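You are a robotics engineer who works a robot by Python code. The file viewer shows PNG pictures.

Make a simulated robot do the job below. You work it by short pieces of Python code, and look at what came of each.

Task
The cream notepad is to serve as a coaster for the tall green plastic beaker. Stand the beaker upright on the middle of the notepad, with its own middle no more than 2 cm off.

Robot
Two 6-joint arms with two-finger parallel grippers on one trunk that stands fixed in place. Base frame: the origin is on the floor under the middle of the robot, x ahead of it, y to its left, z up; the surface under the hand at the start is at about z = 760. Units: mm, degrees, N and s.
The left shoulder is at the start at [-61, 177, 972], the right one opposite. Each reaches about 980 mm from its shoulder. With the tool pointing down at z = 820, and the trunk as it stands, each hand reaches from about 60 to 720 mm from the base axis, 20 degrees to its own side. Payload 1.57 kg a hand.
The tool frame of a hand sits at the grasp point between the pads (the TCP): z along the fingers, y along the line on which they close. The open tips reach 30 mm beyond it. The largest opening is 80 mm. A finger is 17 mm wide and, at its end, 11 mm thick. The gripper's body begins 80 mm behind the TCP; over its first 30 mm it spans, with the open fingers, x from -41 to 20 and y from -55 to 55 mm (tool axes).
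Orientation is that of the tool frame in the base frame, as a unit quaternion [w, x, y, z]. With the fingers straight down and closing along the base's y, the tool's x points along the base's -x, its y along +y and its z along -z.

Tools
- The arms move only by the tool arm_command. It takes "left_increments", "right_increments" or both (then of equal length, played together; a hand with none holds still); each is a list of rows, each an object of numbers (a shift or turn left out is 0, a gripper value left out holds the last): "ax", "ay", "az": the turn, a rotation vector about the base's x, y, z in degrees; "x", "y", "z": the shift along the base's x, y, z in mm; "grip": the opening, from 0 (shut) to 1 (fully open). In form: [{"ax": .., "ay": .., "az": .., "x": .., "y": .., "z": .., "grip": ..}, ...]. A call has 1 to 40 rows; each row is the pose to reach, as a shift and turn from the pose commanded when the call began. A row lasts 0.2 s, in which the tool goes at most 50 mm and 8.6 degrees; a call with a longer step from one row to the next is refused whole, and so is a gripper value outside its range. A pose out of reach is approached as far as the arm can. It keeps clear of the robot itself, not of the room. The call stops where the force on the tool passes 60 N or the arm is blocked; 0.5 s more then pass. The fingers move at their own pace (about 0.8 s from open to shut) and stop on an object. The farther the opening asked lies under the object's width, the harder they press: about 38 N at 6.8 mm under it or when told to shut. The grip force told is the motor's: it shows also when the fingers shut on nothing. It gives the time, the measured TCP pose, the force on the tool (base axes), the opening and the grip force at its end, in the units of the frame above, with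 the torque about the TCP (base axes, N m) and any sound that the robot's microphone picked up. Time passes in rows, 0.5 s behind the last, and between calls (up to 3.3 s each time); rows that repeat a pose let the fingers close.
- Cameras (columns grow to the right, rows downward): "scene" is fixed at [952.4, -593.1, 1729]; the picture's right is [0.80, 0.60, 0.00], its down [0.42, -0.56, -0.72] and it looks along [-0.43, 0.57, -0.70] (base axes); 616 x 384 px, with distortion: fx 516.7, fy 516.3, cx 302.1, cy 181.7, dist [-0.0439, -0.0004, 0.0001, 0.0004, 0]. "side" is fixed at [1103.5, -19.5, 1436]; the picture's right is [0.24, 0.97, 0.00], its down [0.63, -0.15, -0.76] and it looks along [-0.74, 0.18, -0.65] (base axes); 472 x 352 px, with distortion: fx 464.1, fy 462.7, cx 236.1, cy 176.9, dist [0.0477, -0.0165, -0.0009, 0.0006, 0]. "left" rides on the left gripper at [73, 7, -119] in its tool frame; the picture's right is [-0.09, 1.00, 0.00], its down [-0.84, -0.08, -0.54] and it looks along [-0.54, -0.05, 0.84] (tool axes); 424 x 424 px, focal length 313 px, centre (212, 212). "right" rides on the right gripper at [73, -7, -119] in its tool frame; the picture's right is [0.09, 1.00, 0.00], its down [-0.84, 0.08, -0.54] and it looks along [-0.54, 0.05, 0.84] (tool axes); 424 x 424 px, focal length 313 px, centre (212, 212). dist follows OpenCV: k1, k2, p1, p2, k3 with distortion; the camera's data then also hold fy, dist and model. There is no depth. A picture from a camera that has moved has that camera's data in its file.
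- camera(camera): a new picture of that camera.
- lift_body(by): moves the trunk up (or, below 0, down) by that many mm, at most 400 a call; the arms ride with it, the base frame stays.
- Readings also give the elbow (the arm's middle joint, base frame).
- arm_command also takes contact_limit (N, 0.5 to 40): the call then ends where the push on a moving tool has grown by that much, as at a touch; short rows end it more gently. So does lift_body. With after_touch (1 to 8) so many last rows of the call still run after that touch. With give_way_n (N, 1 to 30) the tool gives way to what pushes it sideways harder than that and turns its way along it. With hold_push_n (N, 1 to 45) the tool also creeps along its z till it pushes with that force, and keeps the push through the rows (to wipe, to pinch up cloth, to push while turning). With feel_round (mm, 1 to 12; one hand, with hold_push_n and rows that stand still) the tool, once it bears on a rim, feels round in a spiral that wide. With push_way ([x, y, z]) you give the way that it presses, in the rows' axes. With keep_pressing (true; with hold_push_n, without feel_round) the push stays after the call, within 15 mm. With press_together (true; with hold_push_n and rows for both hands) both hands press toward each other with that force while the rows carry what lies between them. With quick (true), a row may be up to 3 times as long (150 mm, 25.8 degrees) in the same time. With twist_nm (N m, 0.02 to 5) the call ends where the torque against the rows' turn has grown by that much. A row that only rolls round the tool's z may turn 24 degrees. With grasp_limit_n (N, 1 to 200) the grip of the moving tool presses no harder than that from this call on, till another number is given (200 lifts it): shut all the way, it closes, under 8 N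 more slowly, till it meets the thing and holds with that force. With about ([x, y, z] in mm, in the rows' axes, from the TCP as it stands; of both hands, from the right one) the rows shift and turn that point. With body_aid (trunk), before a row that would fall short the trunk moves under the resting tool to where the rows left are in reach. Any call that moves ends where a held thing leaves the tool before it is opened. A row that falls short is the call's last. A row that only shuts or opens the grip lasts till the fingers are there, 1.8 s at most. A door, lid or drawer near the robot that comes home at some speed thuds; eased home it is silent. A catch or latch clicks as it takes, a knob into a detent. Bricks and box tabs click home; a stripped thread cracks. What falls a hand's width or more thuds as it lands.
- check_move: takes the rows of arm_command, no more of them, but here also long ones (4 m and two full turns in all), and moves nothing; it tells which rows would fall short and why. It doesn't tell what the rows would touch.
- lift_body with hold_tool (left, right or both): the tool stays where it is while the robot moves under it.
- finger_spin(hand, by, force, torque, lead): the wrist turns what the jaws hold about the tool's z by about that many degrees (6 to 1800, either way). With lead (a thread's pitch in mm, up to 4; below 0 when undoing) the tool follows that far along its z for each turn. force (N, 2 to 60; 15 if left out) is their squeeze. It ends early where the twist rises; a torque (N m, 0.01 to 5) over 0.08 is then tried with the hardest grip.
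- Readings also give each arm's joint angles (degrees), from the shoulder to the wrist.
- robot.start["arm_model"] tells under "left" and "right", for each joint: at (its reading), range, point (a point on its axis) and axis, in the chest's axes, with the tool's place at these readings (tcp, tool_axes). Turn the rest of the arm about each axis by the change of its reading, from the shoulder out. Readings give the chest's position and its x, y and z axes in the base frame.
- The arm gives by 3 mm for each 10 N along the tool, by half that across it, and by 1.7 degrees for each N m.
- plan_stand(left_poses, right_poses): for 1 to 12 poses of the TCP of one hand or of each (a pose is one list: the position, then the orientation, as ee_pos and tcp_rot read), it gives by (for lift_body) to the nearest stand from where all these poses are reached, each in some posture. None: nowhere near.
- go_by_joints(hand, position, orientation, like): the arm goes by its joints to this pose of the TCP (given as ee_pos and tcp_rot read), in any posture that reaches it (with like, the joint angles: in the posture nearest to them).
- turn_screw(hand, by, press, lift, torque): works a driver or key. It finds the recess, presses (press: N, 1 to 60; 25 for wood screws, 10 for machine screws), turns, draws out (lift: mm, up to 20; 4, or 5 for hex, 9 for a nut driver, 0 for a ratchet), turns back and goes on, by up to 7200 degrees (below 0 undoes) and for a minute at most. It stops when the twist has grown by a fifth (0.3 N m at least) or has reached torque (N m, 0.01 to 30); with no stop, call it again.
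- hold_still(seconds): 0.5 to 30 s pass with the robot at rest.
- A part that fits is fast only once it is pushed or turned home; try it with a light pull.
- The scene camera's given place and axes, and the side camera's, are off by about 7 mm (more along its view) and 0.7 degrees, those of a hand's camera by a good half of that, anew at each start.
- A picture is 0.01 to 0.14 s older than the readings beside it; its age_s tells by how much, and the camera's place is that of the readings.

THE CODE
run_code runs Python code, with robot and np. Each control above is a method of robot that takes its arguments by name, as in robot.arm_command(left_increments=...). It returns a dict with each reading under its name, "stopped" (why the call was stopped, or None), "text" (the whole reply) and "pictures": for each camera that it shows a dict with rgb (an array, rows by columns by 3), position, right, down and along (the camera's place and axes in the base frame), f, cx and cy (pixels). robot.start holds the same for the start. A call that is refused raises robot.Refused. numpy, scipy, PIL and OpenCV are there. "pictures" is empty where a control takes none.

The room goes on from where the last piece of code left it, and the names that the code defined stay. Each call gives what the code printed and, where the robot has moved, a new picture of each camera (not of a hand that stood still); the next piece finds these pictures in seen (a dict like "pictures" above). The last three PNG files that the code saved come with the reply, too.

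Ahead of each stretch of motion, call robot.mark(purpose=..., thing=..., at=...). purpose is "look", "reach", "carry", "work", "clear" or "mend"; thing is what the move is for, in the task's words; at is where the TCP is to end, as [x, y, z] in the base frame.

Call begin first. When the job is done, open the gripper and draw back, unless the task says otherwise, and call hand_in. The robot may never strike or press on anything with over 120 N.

Request:
begin()

```text
The code runs in /workdir/runs/start0.
time: 0.0
left_ee_pos: [485.8, 304.9, 1089.7]
left_tcp_rot: [0.0, 0.001, 1.0, 0.0]
left_contact_force: [-0.4, 0.1, 0.1]
left_wrist_torque: [0.06, -0.02, 0.0]
left_width: 79.9
left_grip_force: 0.1
left_joint angles: [14.8, 16.9, 0.0, 73.7, 2.3, 81.3, -14.9]
left_elbow: [85.5, 203.7, 1280.7]
right_ee_pos: [518.2, -107.2, 1102.9]
right_tcp_rot: [0.0, 0.0, 1.0, 0.0]
right_contact_force: [-0.1, 0.5, -0.4]
right_wrist_torque: [-0.02, 0.01, 0.02]
right_width: 80.1
right_grip_force: 0.0
right_joint angles: [-7.7, 21.8, 0.0, 68.1, -1.2, 81.1, 7.8]
right_elbow: [114.1, -159.6, 1266.8]
trunk travel left (down, up): [-256.0, 72.0]
chest position: [-90.6, -0.0, 976.3]
chest axes: [[0.9877, 0.0, -0.1562], [0.0, 1.0, 0.0], [0.1562, 0.0, 0.9877]]
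at 0 s; pictures: scene, right, left, side
```

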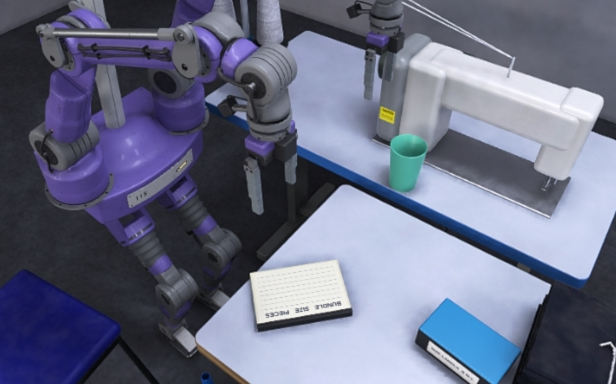

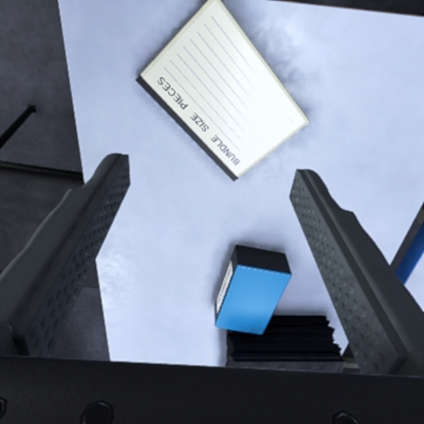

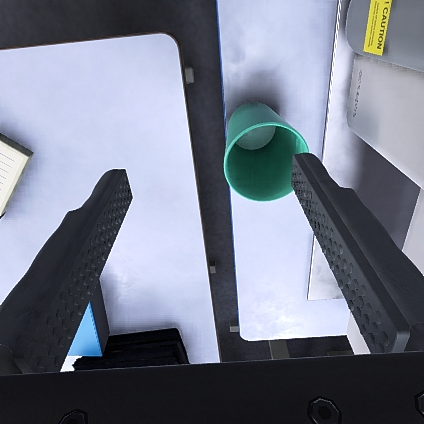

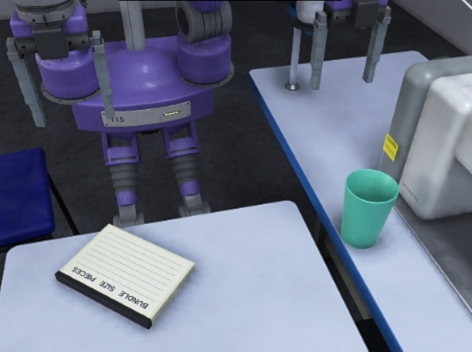

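```python
from PIL import Image
import cv2
P=robot.start['pictures']
for k,v in P.items():
    print(k,{a:(np.round(b,4).tolist() if a!='rgb' and not isinstance(b,str) else (b if isinstance(b,str) else b.shape)) for a,b in v.items()})
print({k:v for k,v in robot.start.items() if k not in('pictures','text')})
def big(p,name,s=3,box=None):
    im=Image.fromarray(p['rgb'])
    if box: im=im.crop(box)
    im.resize((im.width*s,im.height*s),Image.BICUBIC).save(name)
big(P['scene'],'a.png',3);big(P['side'],'b.png',3);big(P['left'],'c.png',3)
```

```text
scene {'position': [952.4, -593.1, 1729.0], 'right': [0.802, 0.5973, 0.0], 'down': [0.417, -0.56, -0.7159], 'along': [-0.4276, 0.5742, -0.6982], 'f': 516.7, 'cx': 302.1, 'cy': 181.7, 'fy': 516.3, 'dist': [-0.0439, -0.0004, 0.0001, 0.0004, 0.0], 'model': 'radial', 'age_s': 0.102, 'rgb': (384, 616, 3)}
right {'position': [444.9, -112.2, 1220.7], 'right': [-0.092, 0.9958, 0.0018], 'down': [0.8368, 0.0763, 0.5422], 'along': [0.5398, 0.0514, -0.8403], 'f': 312.8, 'cx': 212.0, 'cy': 212.0, 'age_s': 0.023, 'rgb': (424, 424, 3)}
left {'position': [411.4, 311.3, 1208.0], 'right': [0.0918, 0.9958, -0.0002], 'down': [0.8374, -0.077, 0.5412], 'along': [0.5389, -0.0499, -0.8409], 'f': 312.8, 'cx': 212.0, 'cy': 212.0, 'age_s': 0.036, 'rgb': (424, 424, 3)}
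side {'position': [1103.5, -19.5, 1436.0], 'right': [0.2362, 0.9717, 0.0], 'down': [0.6319, -0.1536, -0.7597], 'along': [-0.7382, 0.1794, -0.6503], 'f': 464.1, 'cx': 236.1, 'cy': 176.9, 'fy': 462.7, 'dist': [0.0477, -0.0165, -0.0009, 0.0006, 0.0], 'model': 'radial', 'age_s': 0.088, 'rgb': (352, 472, 3)}
{'stopped': None, 'time': 0.0, 'left_ee_pos': [485.8, 304.9, 1089.7], 'left_tcp_rot': [0.0, 0.001, 1.0, 0.0], 'left_contact_force': [-0.4, 0.1, 0.1], 'left_wrist_torque': [0.06, -0.02, 0.0], 'left_width': 79.9, 'left_grip_force': 0.1, 'left_joint angles': [14.8, 16.9, 0.0, 73.7, 2.3, 81.3, -14.9], 'left_elbow': [85.5, 203.7, 1280.7], 'right_ee_pos': [518.2, -107.2, 1102.9], 'right_tcp_rot': [0.0, 0.0, 1.0, 0.0], 'right_contact_force': [-0.1, 0.5, -0.4], 'right_wrist_torque': [-0.02, 0.01, 0.02], 'right_width': 80.1, 'right_grip_force': 0.0, 'right_joint angles': [-7.7, 21.8, 0.0, 68.1, -1.2, 81.1, 7.8], 'right_elbow': [114.1, -159.6, 1266.8], 'trunk travel left (down, up)': [-256.0, 72.0], 'chest position': [-90.6, -0.0, 976.3], 'chest axes': [[0.9877, 0.0, -0.1562], [0.0, 1.0, 0.0], [0.1562, 0.0, 0.9877]], 'arm_model': {'left': {'at': [14.76, 16.87, 0.0, 73.68, 2.31, 81.31, -14.94], 'range': [[-129.0, 129.0], [-52.0, 84.0], [0.0, 0.0], [28.0, 167.0], [-164.0, 164.0], [-115.0, 115.0], [-172.0, 172.0]], 'point': [[30.0, 176.6, -161.9], [30.0, 176.6, 0.0], [58.9, 184.2, 98.5], [126.3, 201.9, 328.4], [420.3, 279.4, 417.5], [517.0, 304.9, 417.5], [527.2, 304.9, 353.3]], 'axis': [[0.0, 0.0, 1.0], [0.0, 0.0, 0.0], [0.0, 0.0, 0.0], [0.0, 0.0, 0.0], [-0.967, -0.2548, 0.0], [-0.2546, 0.9662, -0.0402], [-0.1562, -0.0001, 0.9877]], 'slides': [False, False, False, False, False, False, False], 'tcp': [551.4, 304.9, 200.2], 'tool_axes': [[-0.9877, 0.0, -0.1562], [0.0, 1.0, 0.0001], [0.1562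, 0.0001, -0.9877]]}, 'right': {'at': [-7.66, 21.8, 0.0, 68.14, -1.21, 81.08, 7.75], 'range': [[-129.0, 129.0], [-52.0, 84.0], [0.0, 0.0], [28.0, 167.0], [-164.0, 164.0], [-115.0, 115.0], [-172.0, 172.0]], 'point': [[30.0, -176.6, -161.9], [30.0, -176.6, 0.0], [67.9, -171.5, 95.6], [156.3, -159.6, 318.7], [447.7, -120.4, 436.6], [546.8, -107.0, 436.6], [557.0, -107.0, 372.4]], 'axis': [[0.0, 0.0, -1.0], [0.0, 0.0, 0.0], [0.0, 0.0, 0.0], [0.0, 0.0, 0.0], [0.9911, 0.1333, 0.0], [-0.1333, 0.9909, -0.0211], [0.1564, 0.0, -0.9877]], 'slides': [False, False, False, False, False, False, False], 'tcp': [581.2, -107.0, 219.3], 'tool_axes': [[-0.9877, 0.0, -0.1564], [0.0, 1.0, 0.0], [0.1564, 0.0, -0.9877]]}}}
at 0 s; pictures: a.png, b.png, c.png
```

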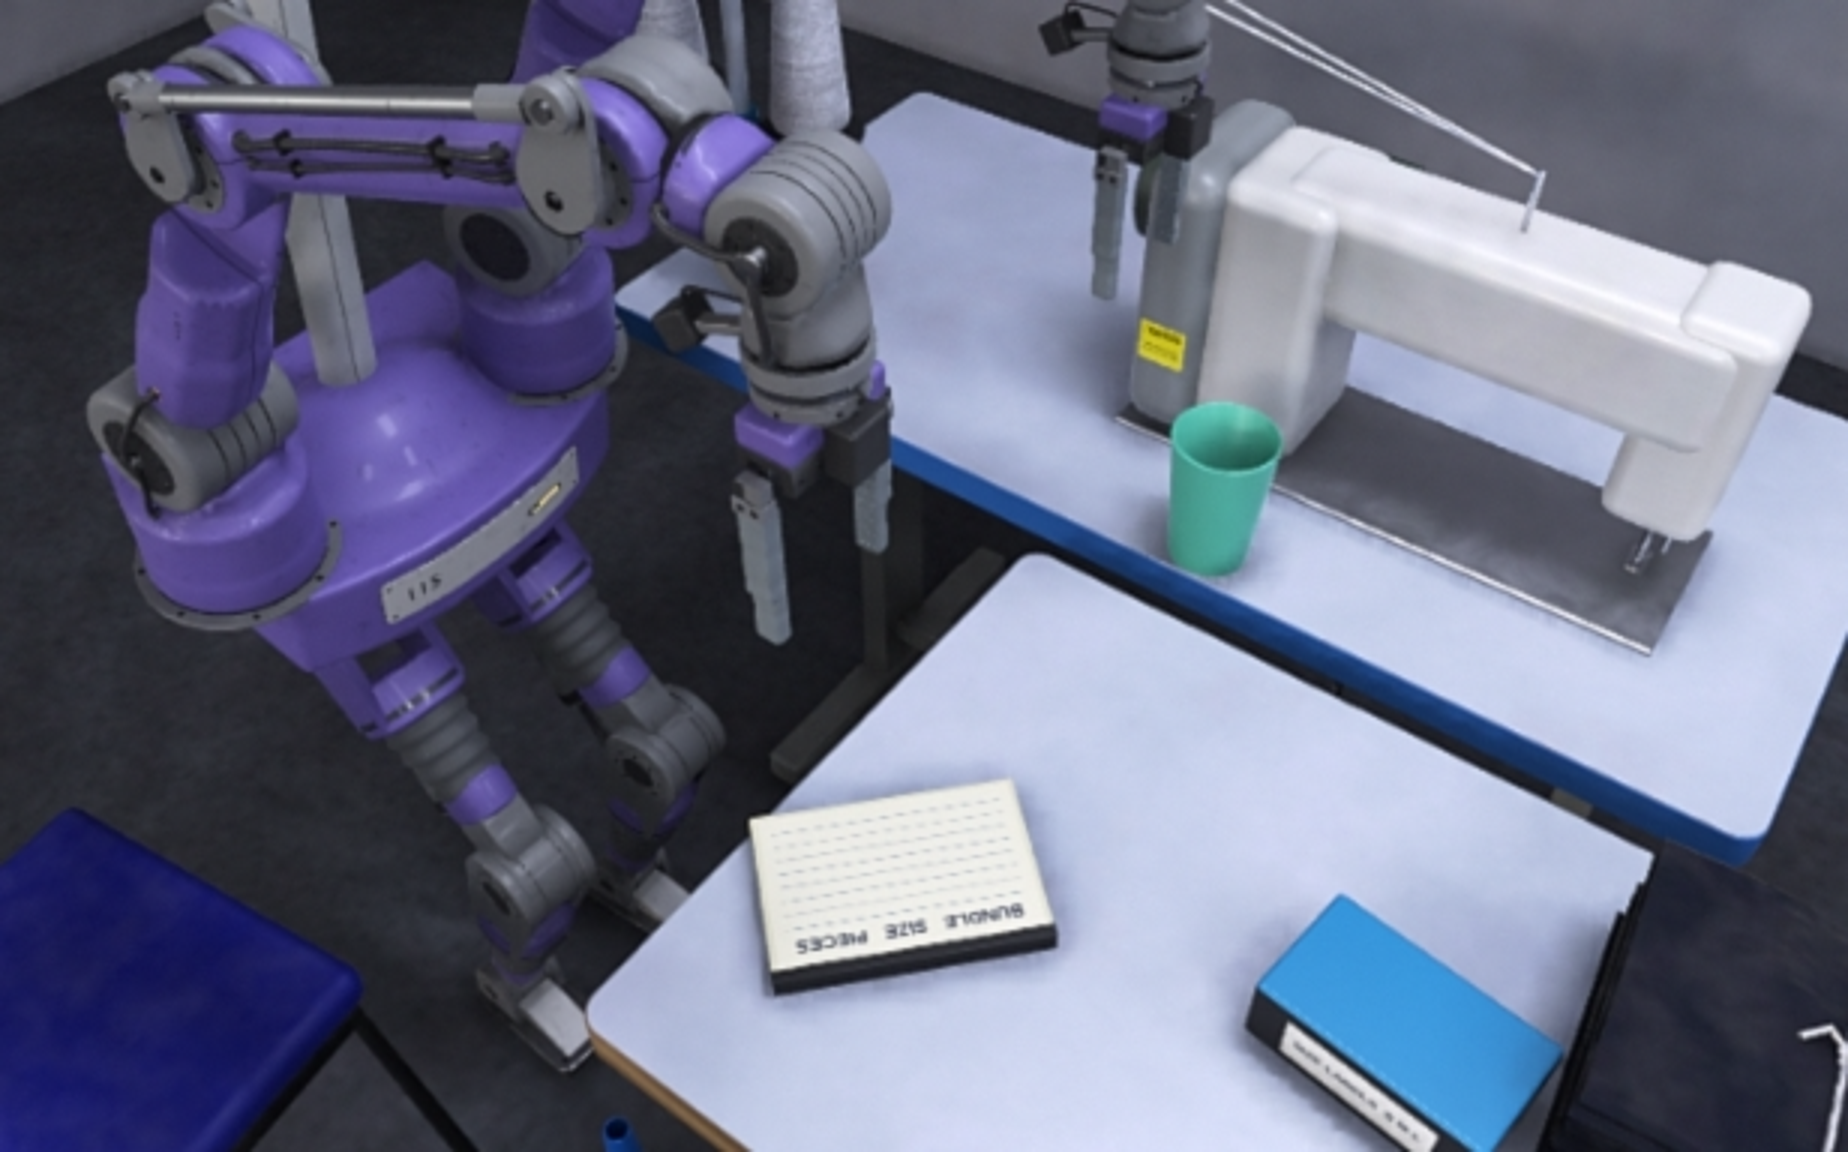

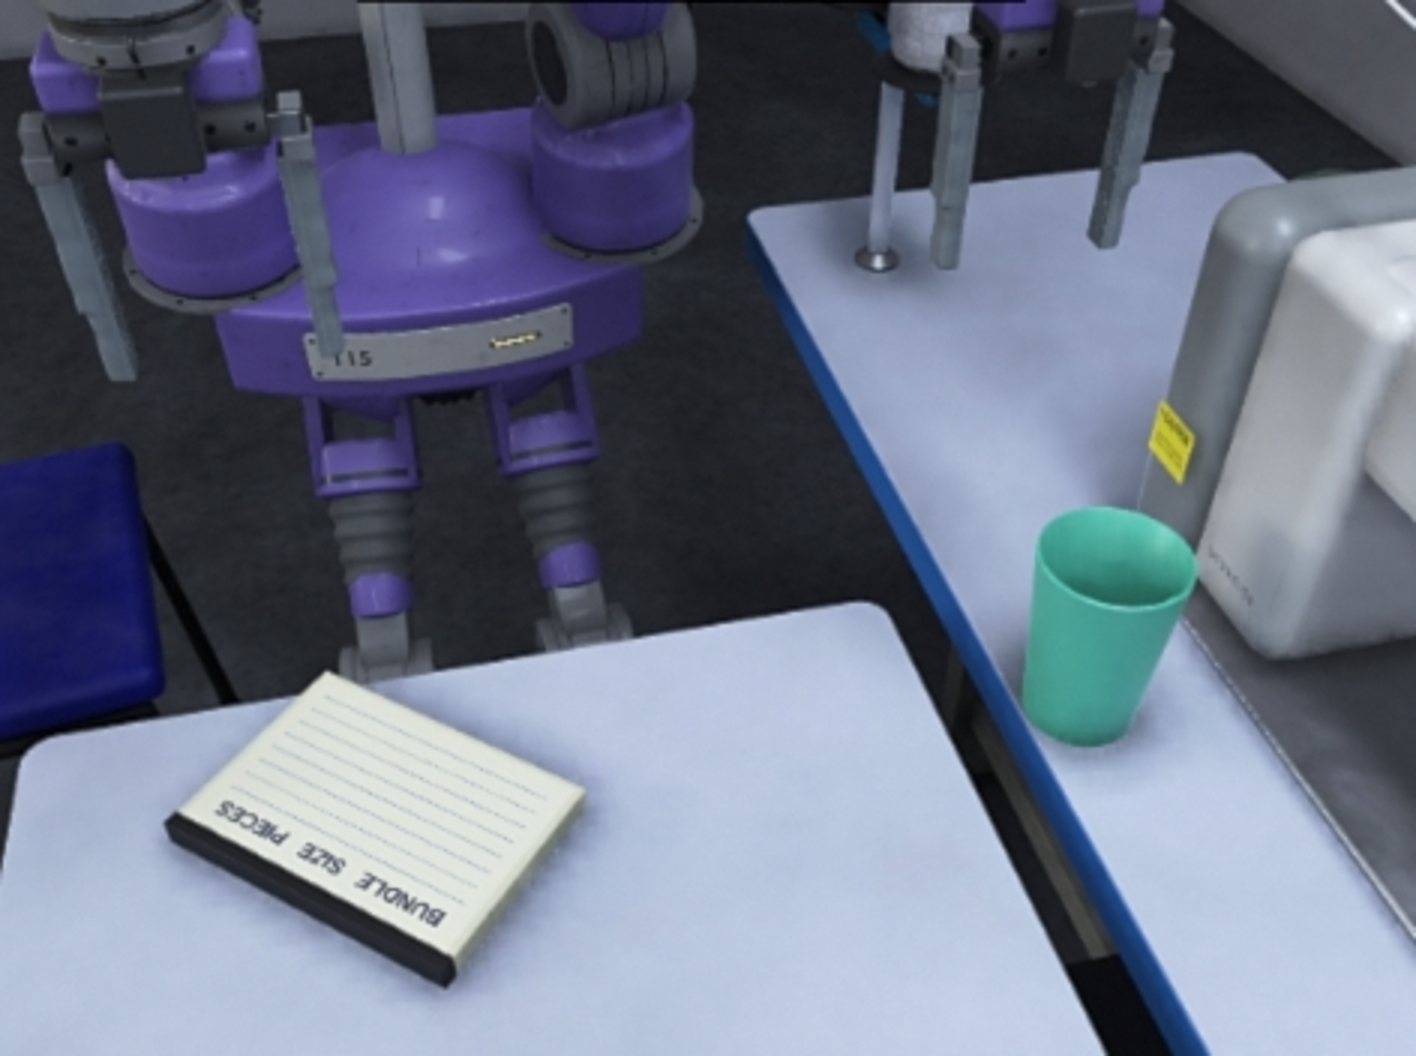

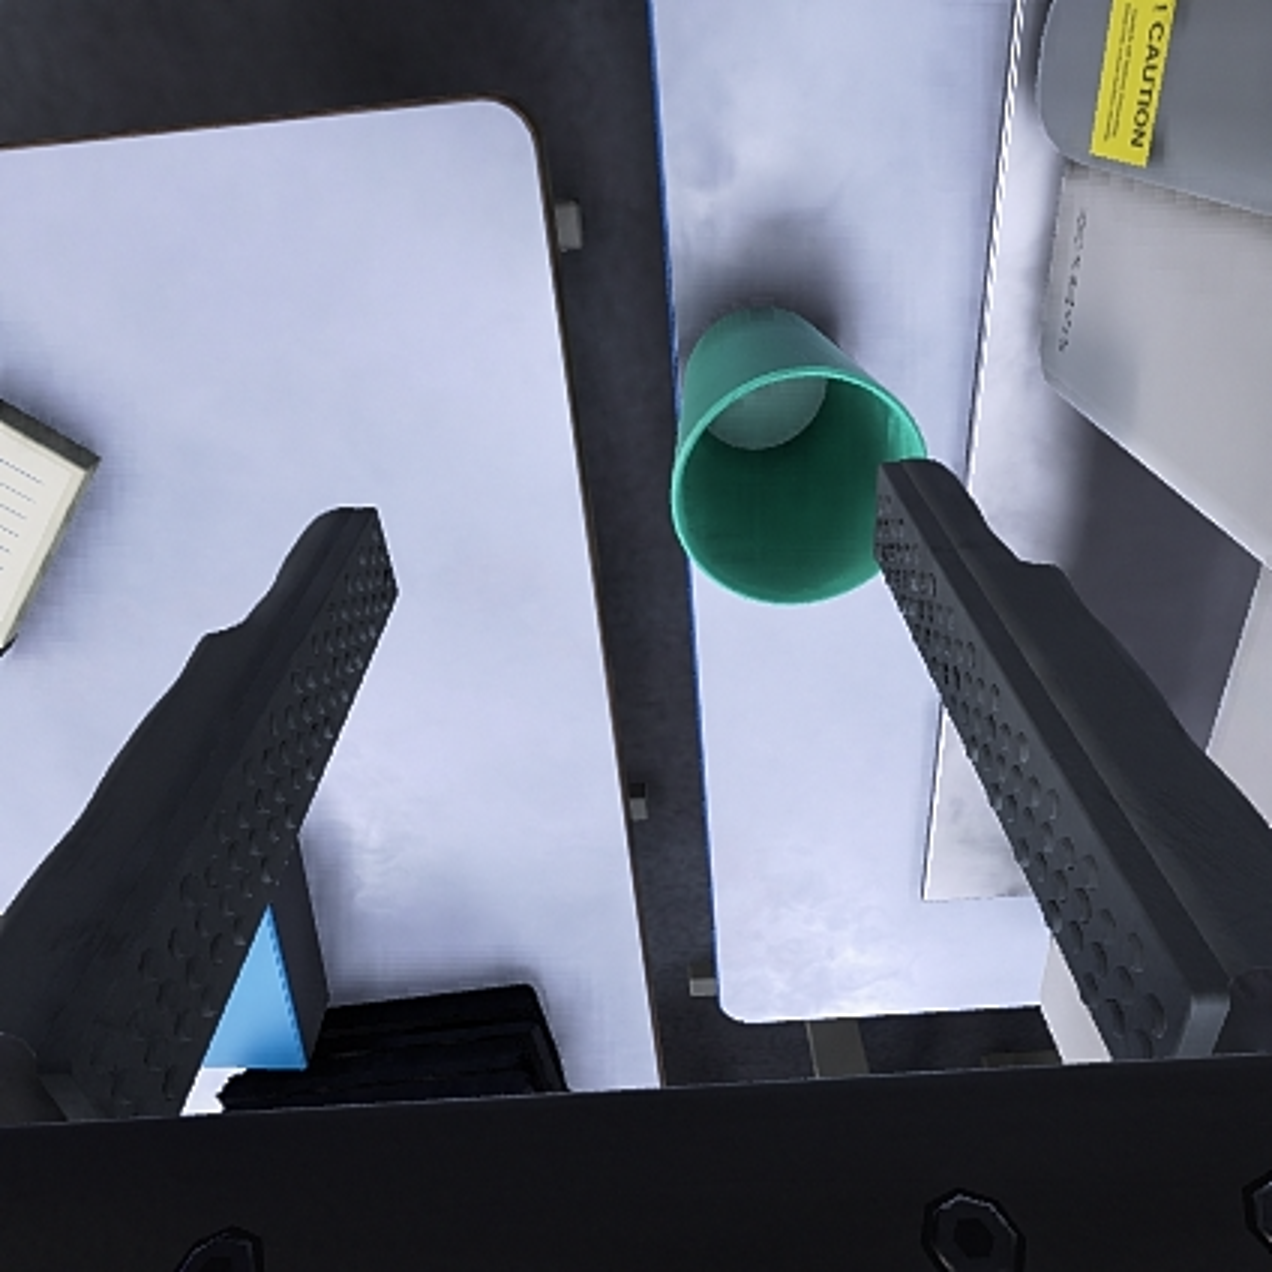

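```python
def cam(p):
    R=np.array([p['right'],p['down'],p['along']],float)
    K=np.array([[p['f'],0,p['cx']],[0,p.get('fy',p['f']),p['cy']],[0,0,1.]])
    d=np.array(p.get('dist',[0,0,0,0,0]),float)
    return np.array(p['position'],float),R,K,d
def proj(p,X):
    c,R,K,d=cam(p); X=np.atleast_2d(np.array(X,float))
    return cv2.projectPoints((X-c)@R.T,np.zeros(3),np.zeros(3),K,d)[0][:,0]
def ray(p,uv):
    c,R,K,d=cam(p)
    n=cv2.undistortPoints(np.array([[uv]],float),K,d)[0,0]
    v=R.T@np.array([n[0],n[1],1]); return c,v/np.linalg.norm(v)
def onz(p,uv,z):
    c,v=ray(p,uv); return c+v*(z-c[2])/v[2]
def tri(obs):
    A=np.zeros((3,3));b=np.zeros(3)
    for p,uv in obs:
        c,v=ray(p,uv);M=np.eye(3)-np.outer(v,v);A+=M;b+=M@c
    X=np.linalg.solve(A,b)
    return X,[np.round(proj(p,X)[0]-uv,1).tolist() for p,uv in obs]
big(P['right'],'a.png',5,(110,0,330,200));big(P['left'],'b.png',9,(210,90,320,210));big(P['side'],'c.png',10,(325,160,415,260))
```

```text
at 0 s; pictures: a.png, b.png, c.png
```

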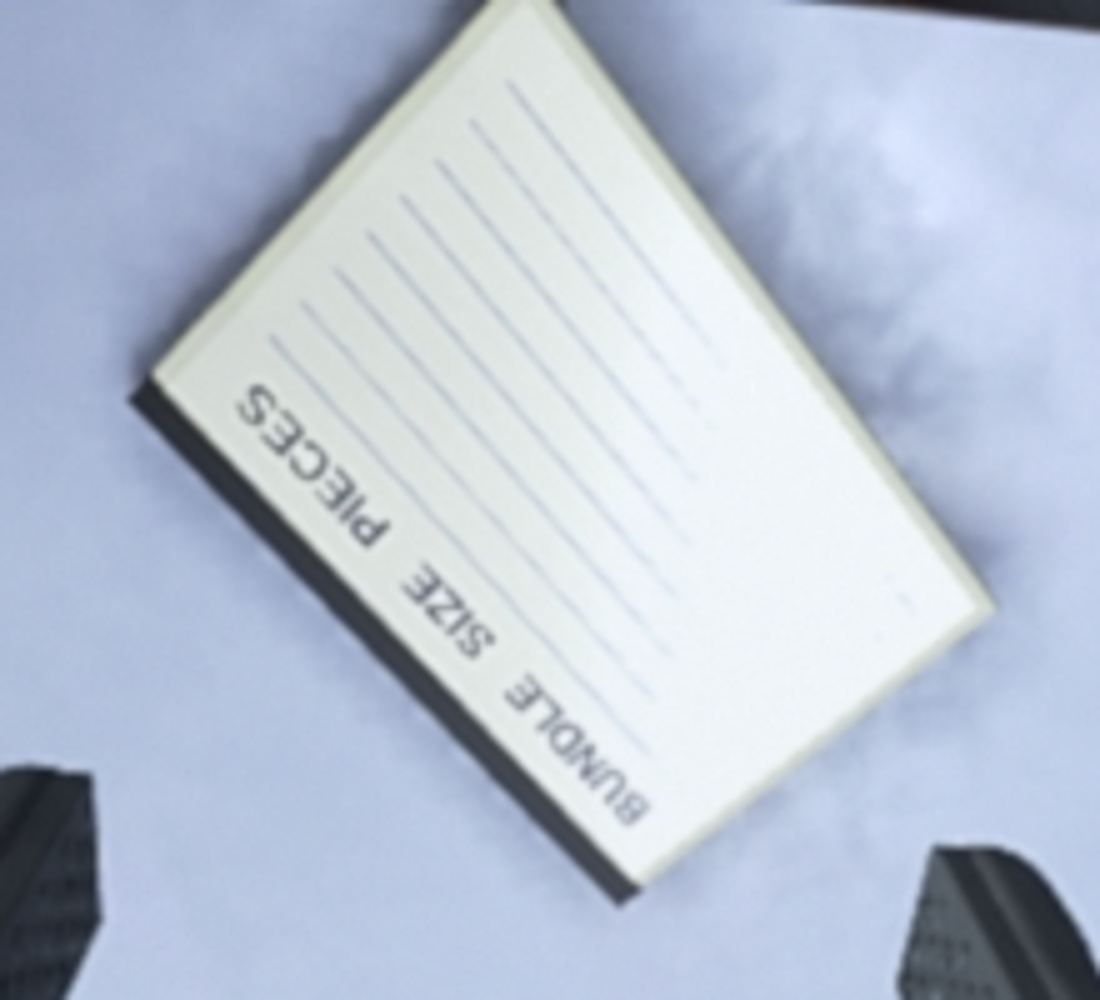

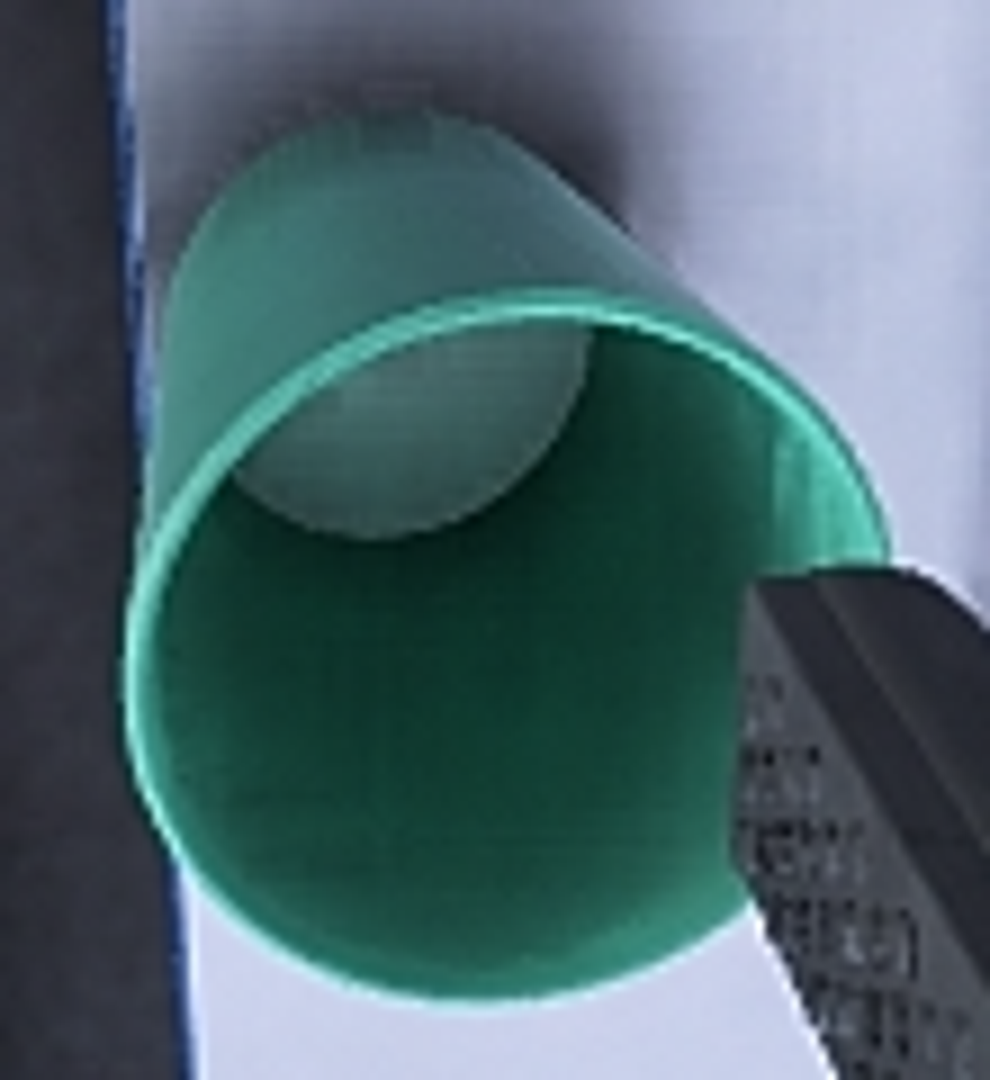

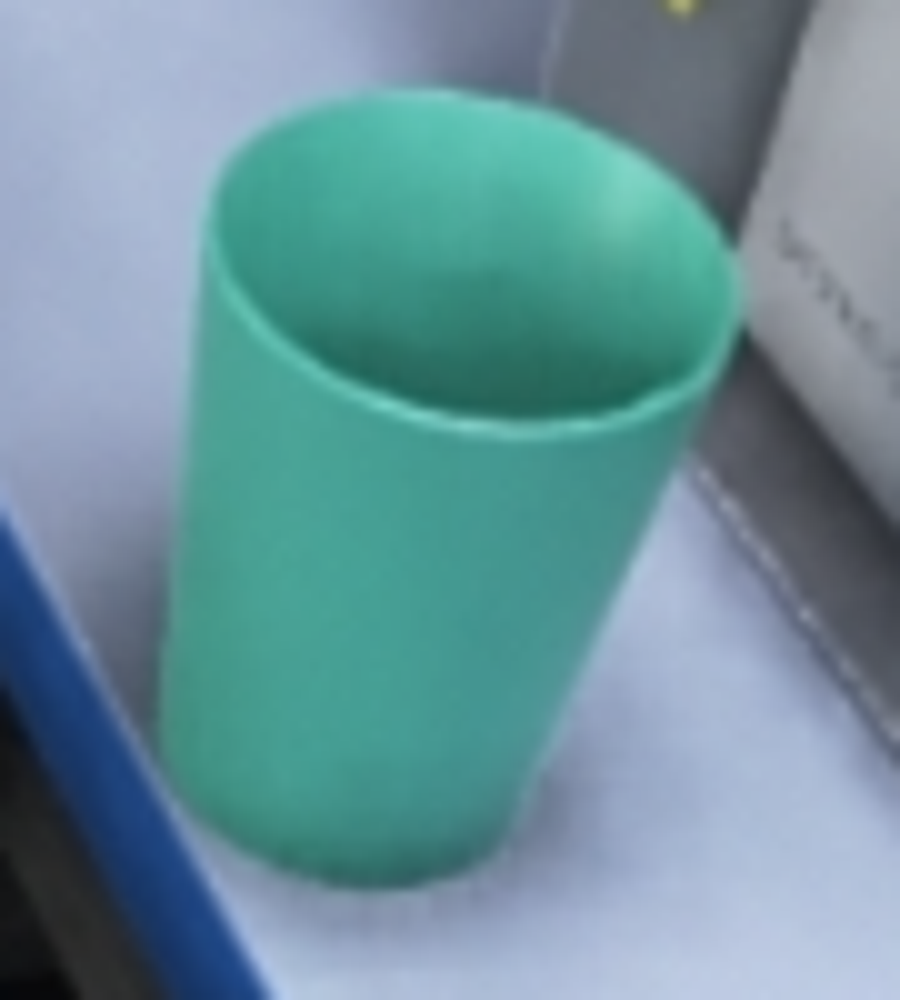

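```python
from scipy.optimize import least_squares
def Z(pts,s,o=(0,0)): return (np.array(pts,float))/s+np.array(o)-0.5
rim={'left':Z([(125,690),(150,545),(240,415),(370,325),(550,288),(700,325),(820,415),(888,545),(740,912),(620,985),(480,1008),(320,975),(190,880)],9,(210,90)),
 'side':Z([(207,225),(240,145),(320,100),(420,88),(550,108),(660,165),(740,275),(715,375),(620,428),(520,440),(400,418),(290,360),(230,290)],10,(325,160)),
 'scene':Z([(1170,433),(1185,411),(1222,402),(1262,413),(1283,440),(1270,464),(1232,474),(1190,461)],3)}
base={'left':Z([(180,275),(230,180),(310,122),(400,105),(480,122)],9,(210,90)),
 'side':Z([(165,775),(210,835),(290,877),(380,890),(460,875),(505,840)],10,(325,160)),
 'scene':Z([(1170,552),(1185,569),(1210,576),(1232,571),(1243,560)],3)}
th=np.linspace(0,2*np.pi,720)
def circ(x,y,z,r): return np.c_[x+r*np.cos(th),y+r*np.sin(th),np.full_like(th,z)]
def dist(p,C,pts):
    q=proj(p,C); return np.array([np.min(np.linalg.norm(q-a,axis=1)) for a in pts])
def res(v,ks=('left','side','scene')):
    x,y,z0,z1,r0,r1=v[:6]; out=[]
    for i,k in enumerate(ks):
        off=v[6+2*i:8+2*i]
        out+=list(dist(P[k],circ(x,y,z1,r1),rim[k]+off)/0.4)+list(dist(P[k],circ(x,y,z0,r0),base[k]+off)/0.6)+list(off/(3 if k=='left' else 5))
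    return out
s=least_squares(res,[520,340,760,880,30,42]+[0]*6,diff_step=None,x_scale=1)
print(np.round(s.x,1),s.cost)
# pad corners
sc=Z([(750,819),(1011,779),(1056,928),(772,977)],3); sd=Z([(329,672),(586,792),(453,968),(168,819)],3)
rt=Z([(523,-40),(995,607),(622,905),(130,398)],5,(110,0))
for i in range(4):
    print(tri([(P['scene'],sc[i]),(P['side'],sd[i]),(P['right'],rt[i])]))
for k,a in (('scene',sc),('side',sd),('right',rt)):
    for z in (740,760,780): print(k,z,np.round(np.mean([onz(P[k],u,z) for u in a],0),1))
print(tri([(P['scene'],sc[1]),(P['side'],sd[1]),(P['right'],rt[1]),(P['left'],Z((92,468),3))]))
print('table corner',tri([(P['scene'],Z((1030,553),3)),(P['side'],Z((878,604),3)),(P['left'],Z((518,108),3))]))
print('plate corner',tri([(P['scene'],Z((1650,652),3)),(P['left'],Z((924,900),3))]))
print('sew table corner',tri([(P['scene'],Z((1745,836),3)),(P['left'],Z((726,1017),3))]))
```

```text
[ 5.577e+02  3.573e+02  7.653e+02  8.948e+02  3.530e+01  4.650e+01
  8.000e-01  1.100e+00 -1.100e+00 -3.400e+00 -6.300e+00 -3.000e+00] 14.866716663127443
(array([ 432.42675324, -110.09130156,  768.73389178]), [[-4.0, -2.7], [1.2, 2.6], [-0.1, 6.5]])
(array([571.12349004,  38.06159953, 769.4854221 ]), [[-3.6, -2.2], [2.5, 2.6], [-2.2, 3.4]])
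(array([673.56849517, -54.24832084, 772.45392457]), [[-3.2, -1.9], [0.6, 3.6], [0.4, 2.1]])
(array([ 536.0317171 , -204.7980805 ,  773.78637561]), [[-3.9, -2.5], [0.7, 3.1], [1.0, 4.0]])
scene 740 [550.9 -66.2 740. ]
scene 760 [559.  -76.8 760. ]
scene 780 [567.1 -87.5 780. ]
side 740 [520.2 -87.8 740. ]
side 760 [536.9 -85.9 760. ]
side 780 [553.7 -83.9 780. ]
right 740 [555.7 -81.2 740. ]
right 760 [551.1 -82.5 760. ]
right 780 [546.5 -83.8 780. ]
(array([570.21097907,  34.48232685, 774.1923457 ]), [[-4.8, -2.6], [0.3, 0.9], [-3.6, 3.6], [6.0, 2.3]])
table corner (array([440.31669712, 262.96601409, 757.54192332]), [[-3.3, -1.2], [-0.3, 1.1], [4.1, 6.3]])
plate corner (array([935.91533171, 466.28179973, 762.08045391]), [[-1.8, 1.4], [2.0, 2.0]])
sew table corner (array([1055.16188147,  323.79565111,  760.98562499]), [[-1.9, 1.3], [1.5, 1.8]])
at 0 s; pictures: none, as the robot has not moved
```

```python
from scipy.spatial.transform import Rotation as Ro
def adj(p,v):
    q=dict(p); R=Ro.from_rotvec(np.radians(v[3:6]))
    q['position']=np.array(p['position'])+v[:3]
    for a in('right','down','along'): q[a]=R.apply(np.array(p[a],float))
    return q
ks=['scene','side','left','right']
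pts=[{'scene':sc[0],'side':sd[0]},{'scene':sc[1],'side':sd[1],'right':rt[1],'left':Z((95,466),3)},{'scene':sc[2],'side':sd[2],'right':rt[2]},{'scene':sc[3],'side':sd[3],'right':rt[3]},
 {'scene':Z((1030,553),3),'side':Z((878,604),3),'left':Z((518,110),3)},{'scene':Z((1650,652),3),'left':Z((924,900),3)},{'scene':Z((1745,836),3),'left':Z((726,1017),3)},
 {'scene':Z((1182,373),3),'side':Z((1182,485),3),'left':Z((1091,154),3)},{'scene':Z((1186,336),3),'side':Z((1196,438),3),'left':Z((1146,167),3)}]
def sdist(p,x,y,z,r,uv):
    X=np.array([onz(p,u,z) for u in uv]); d=X[:,:2]-[x,y]; n=np.linalg.norm(d,axis=1)
    Y=np.c_[[x,y]+d/n[:,None]*r,X[:,2]]
    return np.linalg.norm(proj(p,Y)-uv,axis=1)*np.sign(n-r)
def res2(v):
    C={k:adj(P[k],v[6+6*i:12+6*i]) for i,k in enumerate(ks)}; out=[]
    x,y,z0,z1,r0,r1=v[:6]
    for i,k in enumerate(ks):
        f=1 if i<2 else .55
        out+=list(v[6+6*i:9+6*i]/(5*f))+list(v[9+6*i:12+6*i]/(.45*f))
        if k in rim: out+=list(sdist(C[k],x,y,z1,r1,rim[k])/.5)+list(sdist(C[k],x,y,z0,r0,base[k])/.7)
    X=v[30:].reshape(-1,3)
    for Xi,o in zip(X,pts):
        for k,u in o.items(): out+=list((proj(C[k],Xi)[0]-u)/.8)
    out+=[(z0-760)/4,(X[6,2]-z0)/2]+list((X[:4,2]-X[:4,2].mean())/1)
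    return np.array(out)
v0=np.r_[s.x[:6],np.zeros(24),np.ravel([tri([(P[k],u) for k,u in o.items()])[0] for o in pts])]
s2=least_squares(res2,v0)
print(np.round(s2.x[:6],1),s2.cost);print(np.round(s2.x[6:30].reshape(4,6),2));X=s2.x[30:].reshape(-1,3);print(np.round(X,1),X[:4].mean(0))
print('sd',np.round(np.sqrt(np.diag(np.linalg.inv(s2.jac.T@s2.jac)))[:6],1))
L0=np.array(robot.start['left_ee_pos'])
def row(d,r=(0,0,0),g=None):
    o=dict(x=float(d[0]),y=float(d[1]),z=float(d[2]),ax=float(r[0]),ay=float(r[1]),az=float(r[2]))
    if g is not None:o['grip']=float(g)
    return o
W=[(557,312,960),(557,314,882),(557,314,960),(553,-128,960),(553,-128,897),(553,-135,1020)]
print(robot.check_move(left_increments=[row(np.array(w)-L0,(5,0,0)) for w in W],right_increments=[row((-50,-260,0))]*6)['text'])
```

```text
[557.3 359.1 762.5 892.9  35.5  46.5] 15.46238444772206
[[-3.76  0.65  1.67 -0.13  0.54  0.28]
 [-0.39 -2.81  5.12  0.35 -0.11  0.25]
 [ 0.93  1.8  -1.76  0.13  0.01  0.07]
 [ 0.33 -1.15 -1.49 -0.09  0.01 -0.03]]
[[ 429.6 -113.9  775.4]
 [ 564.9   34.5  775.2]
 [ 667.1  -56.7  775.6]
 [ 530.5 -207.2  775.8]
 [ 434.1  262.6  761. ]
 [ 920.1  462.4  769.4]
 [1040.5  324.4  763.9]
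 [ 460.1  462.9  852.3]
 [ 459.7  463.   892.4]] [548.03715924 -85.81436248 775.48847851]
sd [2.2 2.5 2.8 2.4 0.7 0.3]
every row is in reach
at 0 s; pictures: scene, side
```

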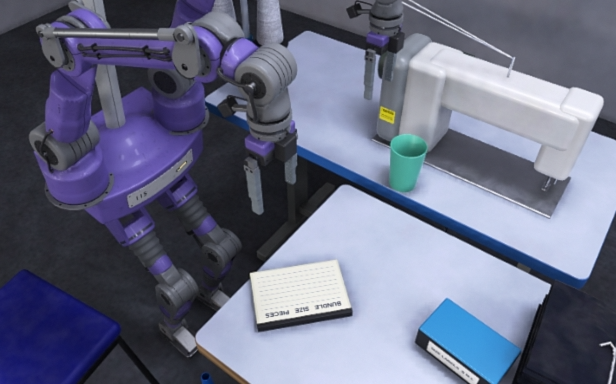

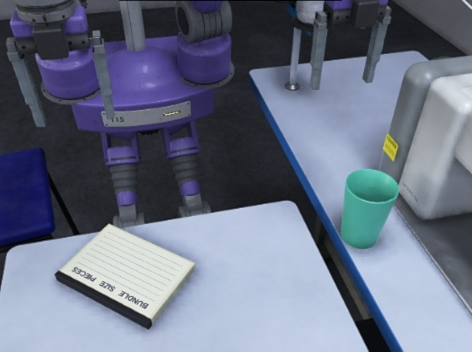

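```python
CAL={k:s2.x[6+6*i:12+6*i] for i,k in enumerate(ks)}
PAD=X[:4].mean(0); PADC=X[:4].copy()
def ease(n): 
    t=np.arange(1,n+1)/n; return t*t*(3-2*t)
H=np.array([557.3,309.3,945])
robot.mark(purpose='reach',thing='tall green plastic beaker',at=H.tolist())
e=ease(10)
r=robot.arm_command(left_increments=[row((H-L0)*t,(4.8*t,0,0),1-0.5*t) for t in e],right_increments=[row(np.array([-50,-260,0])*t) for t in e])
print(r['text'])
```

```text
time: 2.5
left_ee_pos: [555.3, 309.2, 944.1]
left_tcp_rot: [0.002, 0.0, 0.999, 0.04]
left_contact_force: [0.5, 0.3, -0.5]
left_wrist_torque: [-0.05, -0.01, 0.01]
left_width: 41.2
left_grip_force: 0.0
left_joint angles: [11.2, 30.4, 0.0, 92.0, -2.8, 80.2, -10.6]
left_elbow: [152.5, 210.0, 1238.3]
right_ee_pos: [467.7, -367.2, 1102.2]
right_tcp_rot: [0.0, 0.0, 1.0, 0.001]
right_contact_force: [0.3, 0.4, 0.0]
right_wrist_torque: [-0.04, -0.02, 0.01]
right_width: 80.1
right_grip_force: 0.0
right_joint angles: [22.3, 17.8, 0.0, 71.2, 3.5, 81.7, -22.5]
right_elbow: [88.6, -216.4, 1278.7]
left joints allow a turn about the tool's z of: [160.0, -180.0]
right joints allow a turn about the tool's z of: [190.0, -150.0]
trunk travel left (down, up): [-256.0, 72.0]
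chest position: [-90.5, -0.1, 976.3]
chest axes: [[0.9877, 0.0, -0.1563], [0.0, 1.0, 0.0001], [0.1563, -0.0001, 0.9877]]
at 2 s; pictures: scene, right, left, side
```

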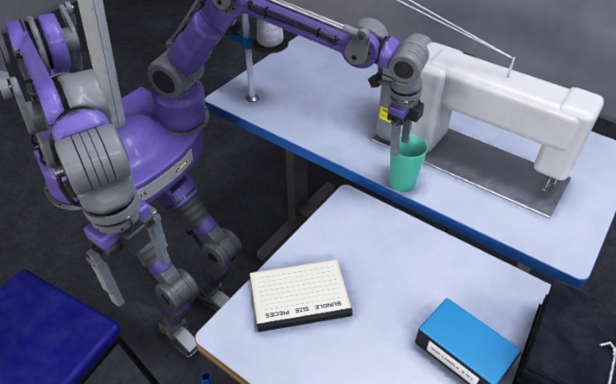

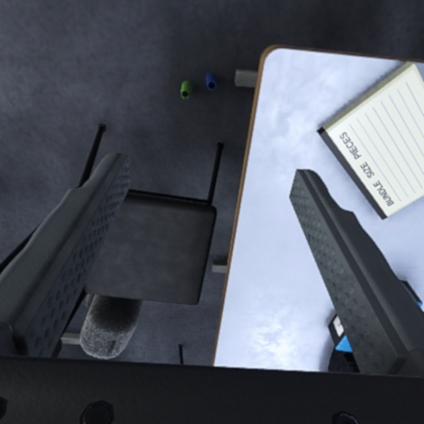

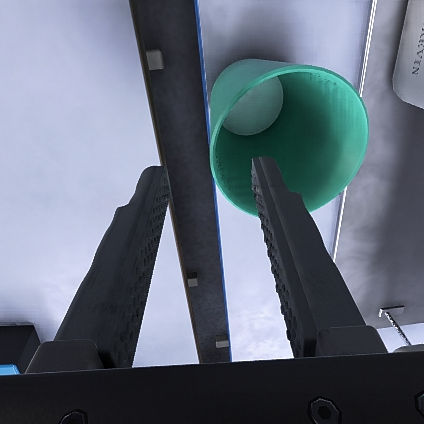

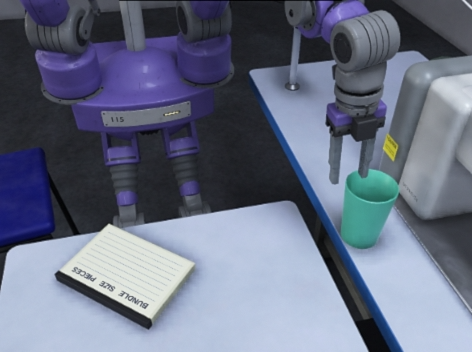

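```python
from PIL import ImageDraw
def over(p,name,curves,s=3,box=None):
    im=Image.fromarray(p['rgb']); o=np.zeros(2)
    if box: im=im.crop(box); o=np.array(box[:2])
    im=im.resize((im.width*s,im.height*s),Image.BICUBIC); d=ImageDraw.Draw(im)
    for C in curves:
        for u in (proj(p,C)+.5-o)*s: d.ellipse([u[0]-1.5,u[1]-1.5,u[0]+1.5,u[1]+1.5],fill='red')
    im.save(name)
def tool(r,h='left'):
    q=r[h+'_tcp_rot']; return np.array(r[h+'_ee_pos']),Ro.from_quat(q[1:]+q[:1])
S1=dict(seen); r1=r
p,R=tool(r); w=r['left_width']/2
tips=p+R.apply([[a,b,30] for a in(-8.5,8.5) for b in(-w,w,-w-11,w+11)])
x,y,z0,z1,ra,rb=s2.x[:6]
cv=[circ(x,y,z1,rb)[::15],circ(x,y,z0,ra)[::15],tips]
over(adj(S1['left'],CAL['left']),'a.png',cv,5,(130,40,380,240))
over(adj(S1['side'],CAL['side']),'b.png',cv,8,(310,130,420,260))
over(adj(S1['scene'],CAL['scene']),'c.png',cv,10,(370,100,450,200))
```

```text
at 2 s; pictures: a.png, b.png, c.png
```

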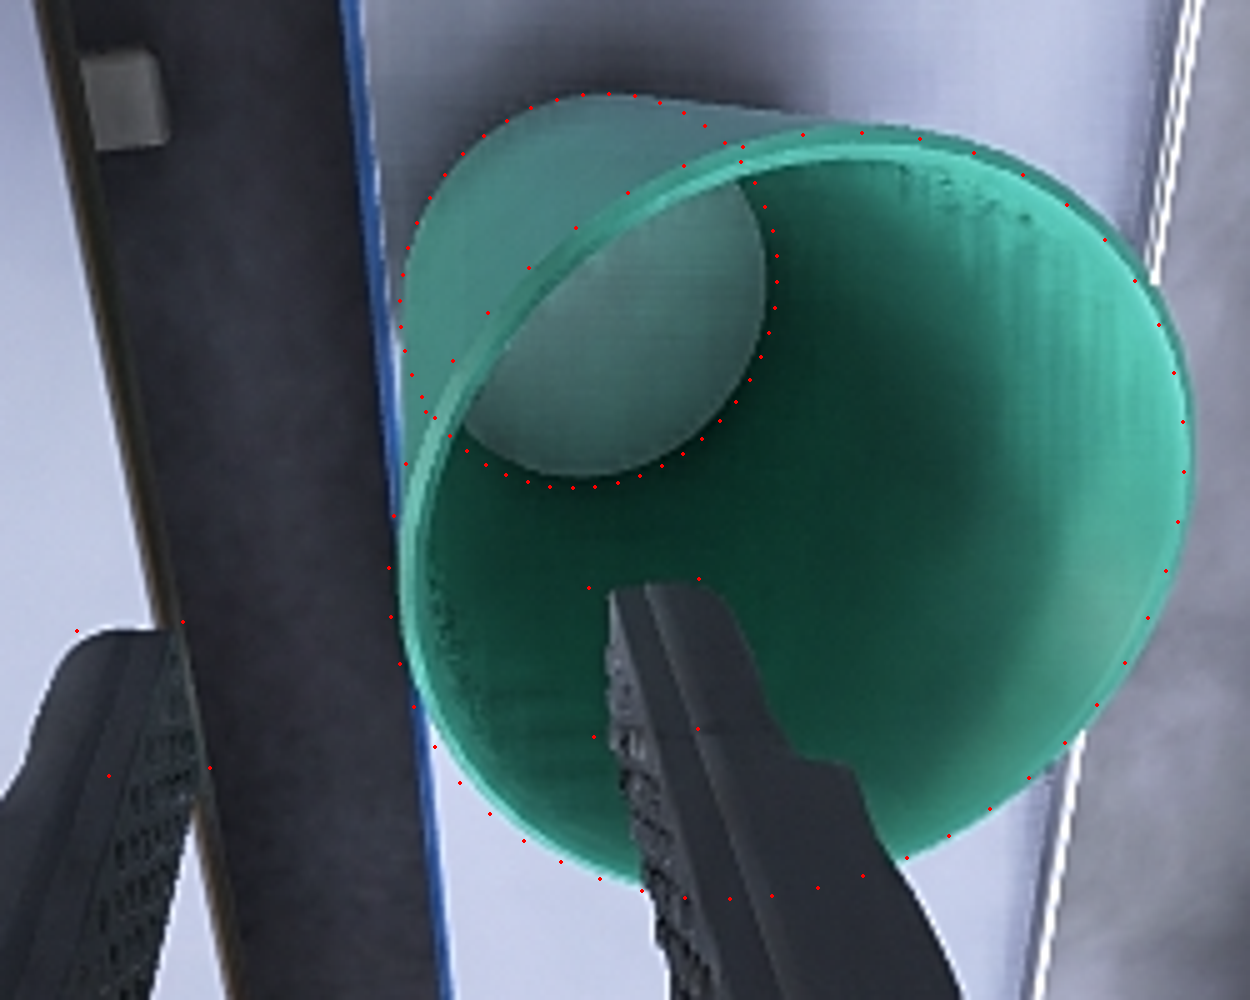

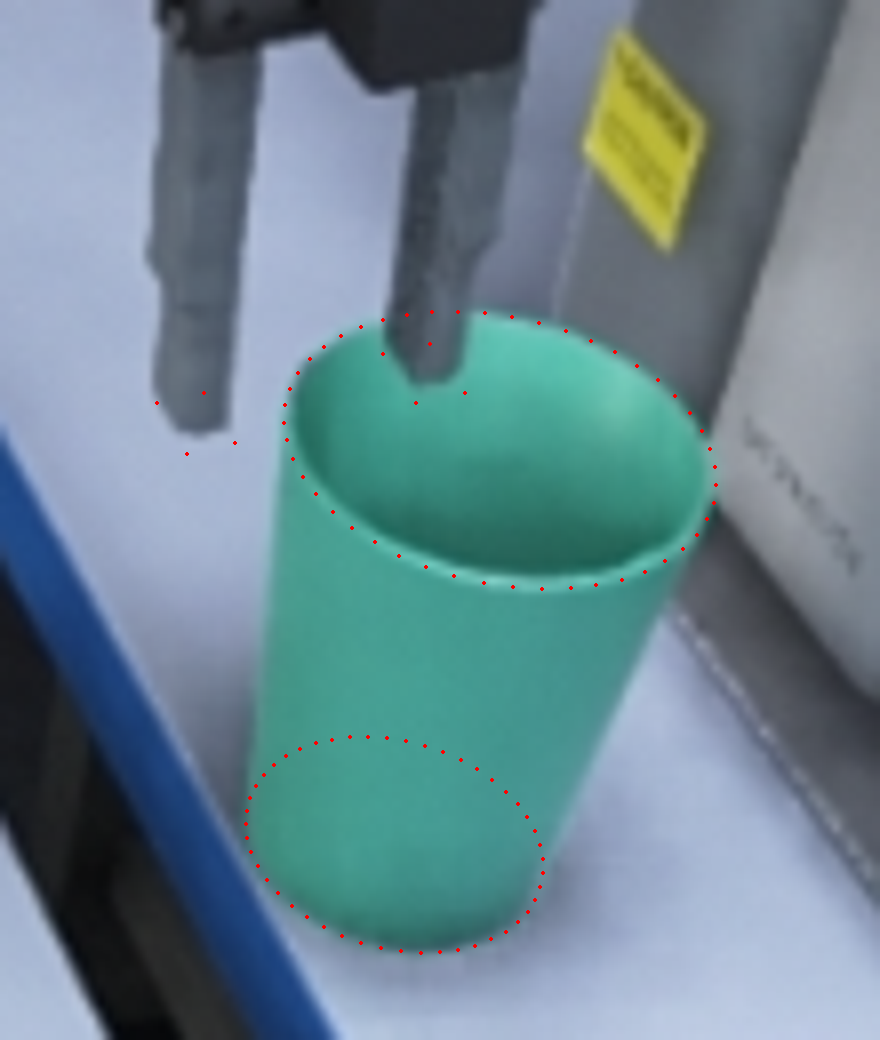

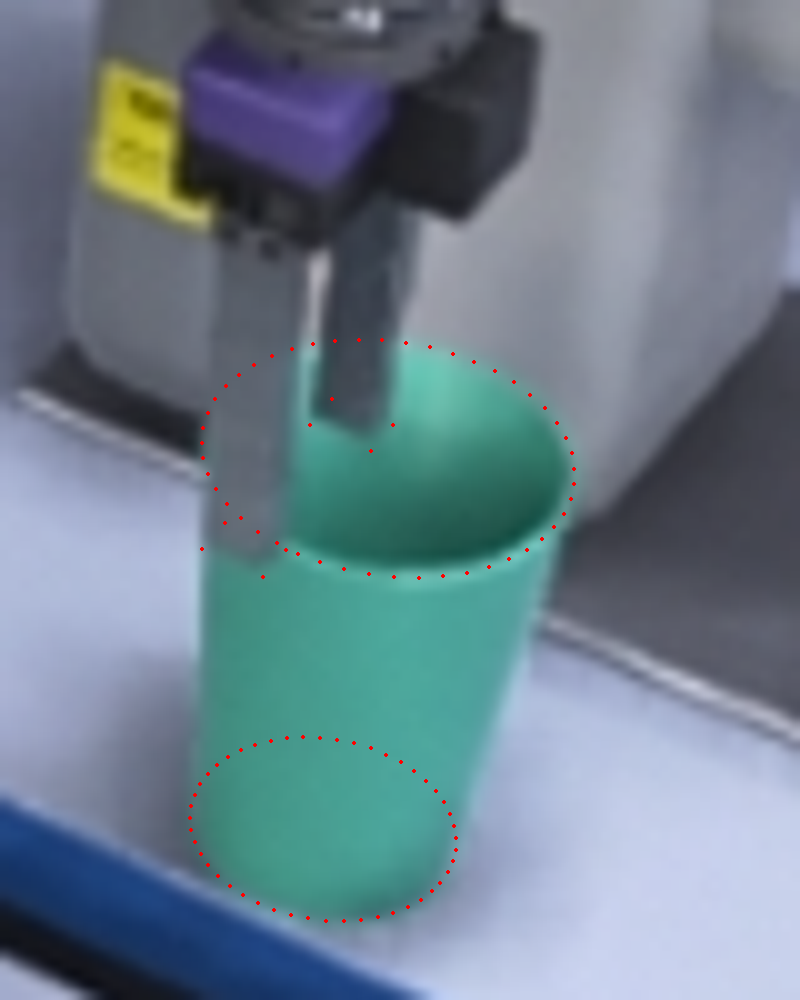

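```python
G=np.array([556.5,315.5,884]); p,_=tool(r1)
robot.mark(purpose='reach',thing='tall green plastic beaker',at=G.tolist())
rows=[row((G-p)*t,g=0.5-0.15*t) for t in ease(5)]+[row(G-p,g=0)]
r=robot.arm_command(left_increments=rows,grasp_limit_n=25); r2=r
print(r['text'])
```

```text
time: 5.5
left_ee_pos: [556.8, 316.4, 883.3]
left_tcp_rot: [0.001, 0.0, 0.999, 0.042]
left_contact_force: [-0.1, 0.3, -0.2]
left_wrist_torque: [-0.02, 0.01, 0.04]
left_width: 4.2
left_grip_force: 22.9
left_joint angles: [11.6, 33.8, 0.0, 100.8, -2.9, 80.2, -11.0]
left_elbow: [164.1, 213.7, 1225.3]
right_ee_pos: [467.6, -366.9, 1102.3]
right_tcp_rot: [0.0, 0.0, 1.0, 0.0]
right_contact_force: [0.0, 0.4, 0.0]
right_wrist_torque: [0.0, 0.01, 0.03]
right_width: 80.1
right_grip_force: 0.1
right_joint angles: [22.2, 17.8, 0.0, 71.2, 3.4, 81.7, -22.4]
right_elbow: [88.6, -216.4, 1278.7]
left joints allow a turn about the tool's z of: [160.0, -180.0]
trunk travel left (down, up): [-256.0, 72.0]
chest position: [-90.6, -0.0, 976.3]
chest axes: [[0.9877, 0.0, -0.1562], [0.0, 1.0, 0.0], [0.1562, 0.0, 0.9877]]
at 6 s; pictures: scene, left, side
```

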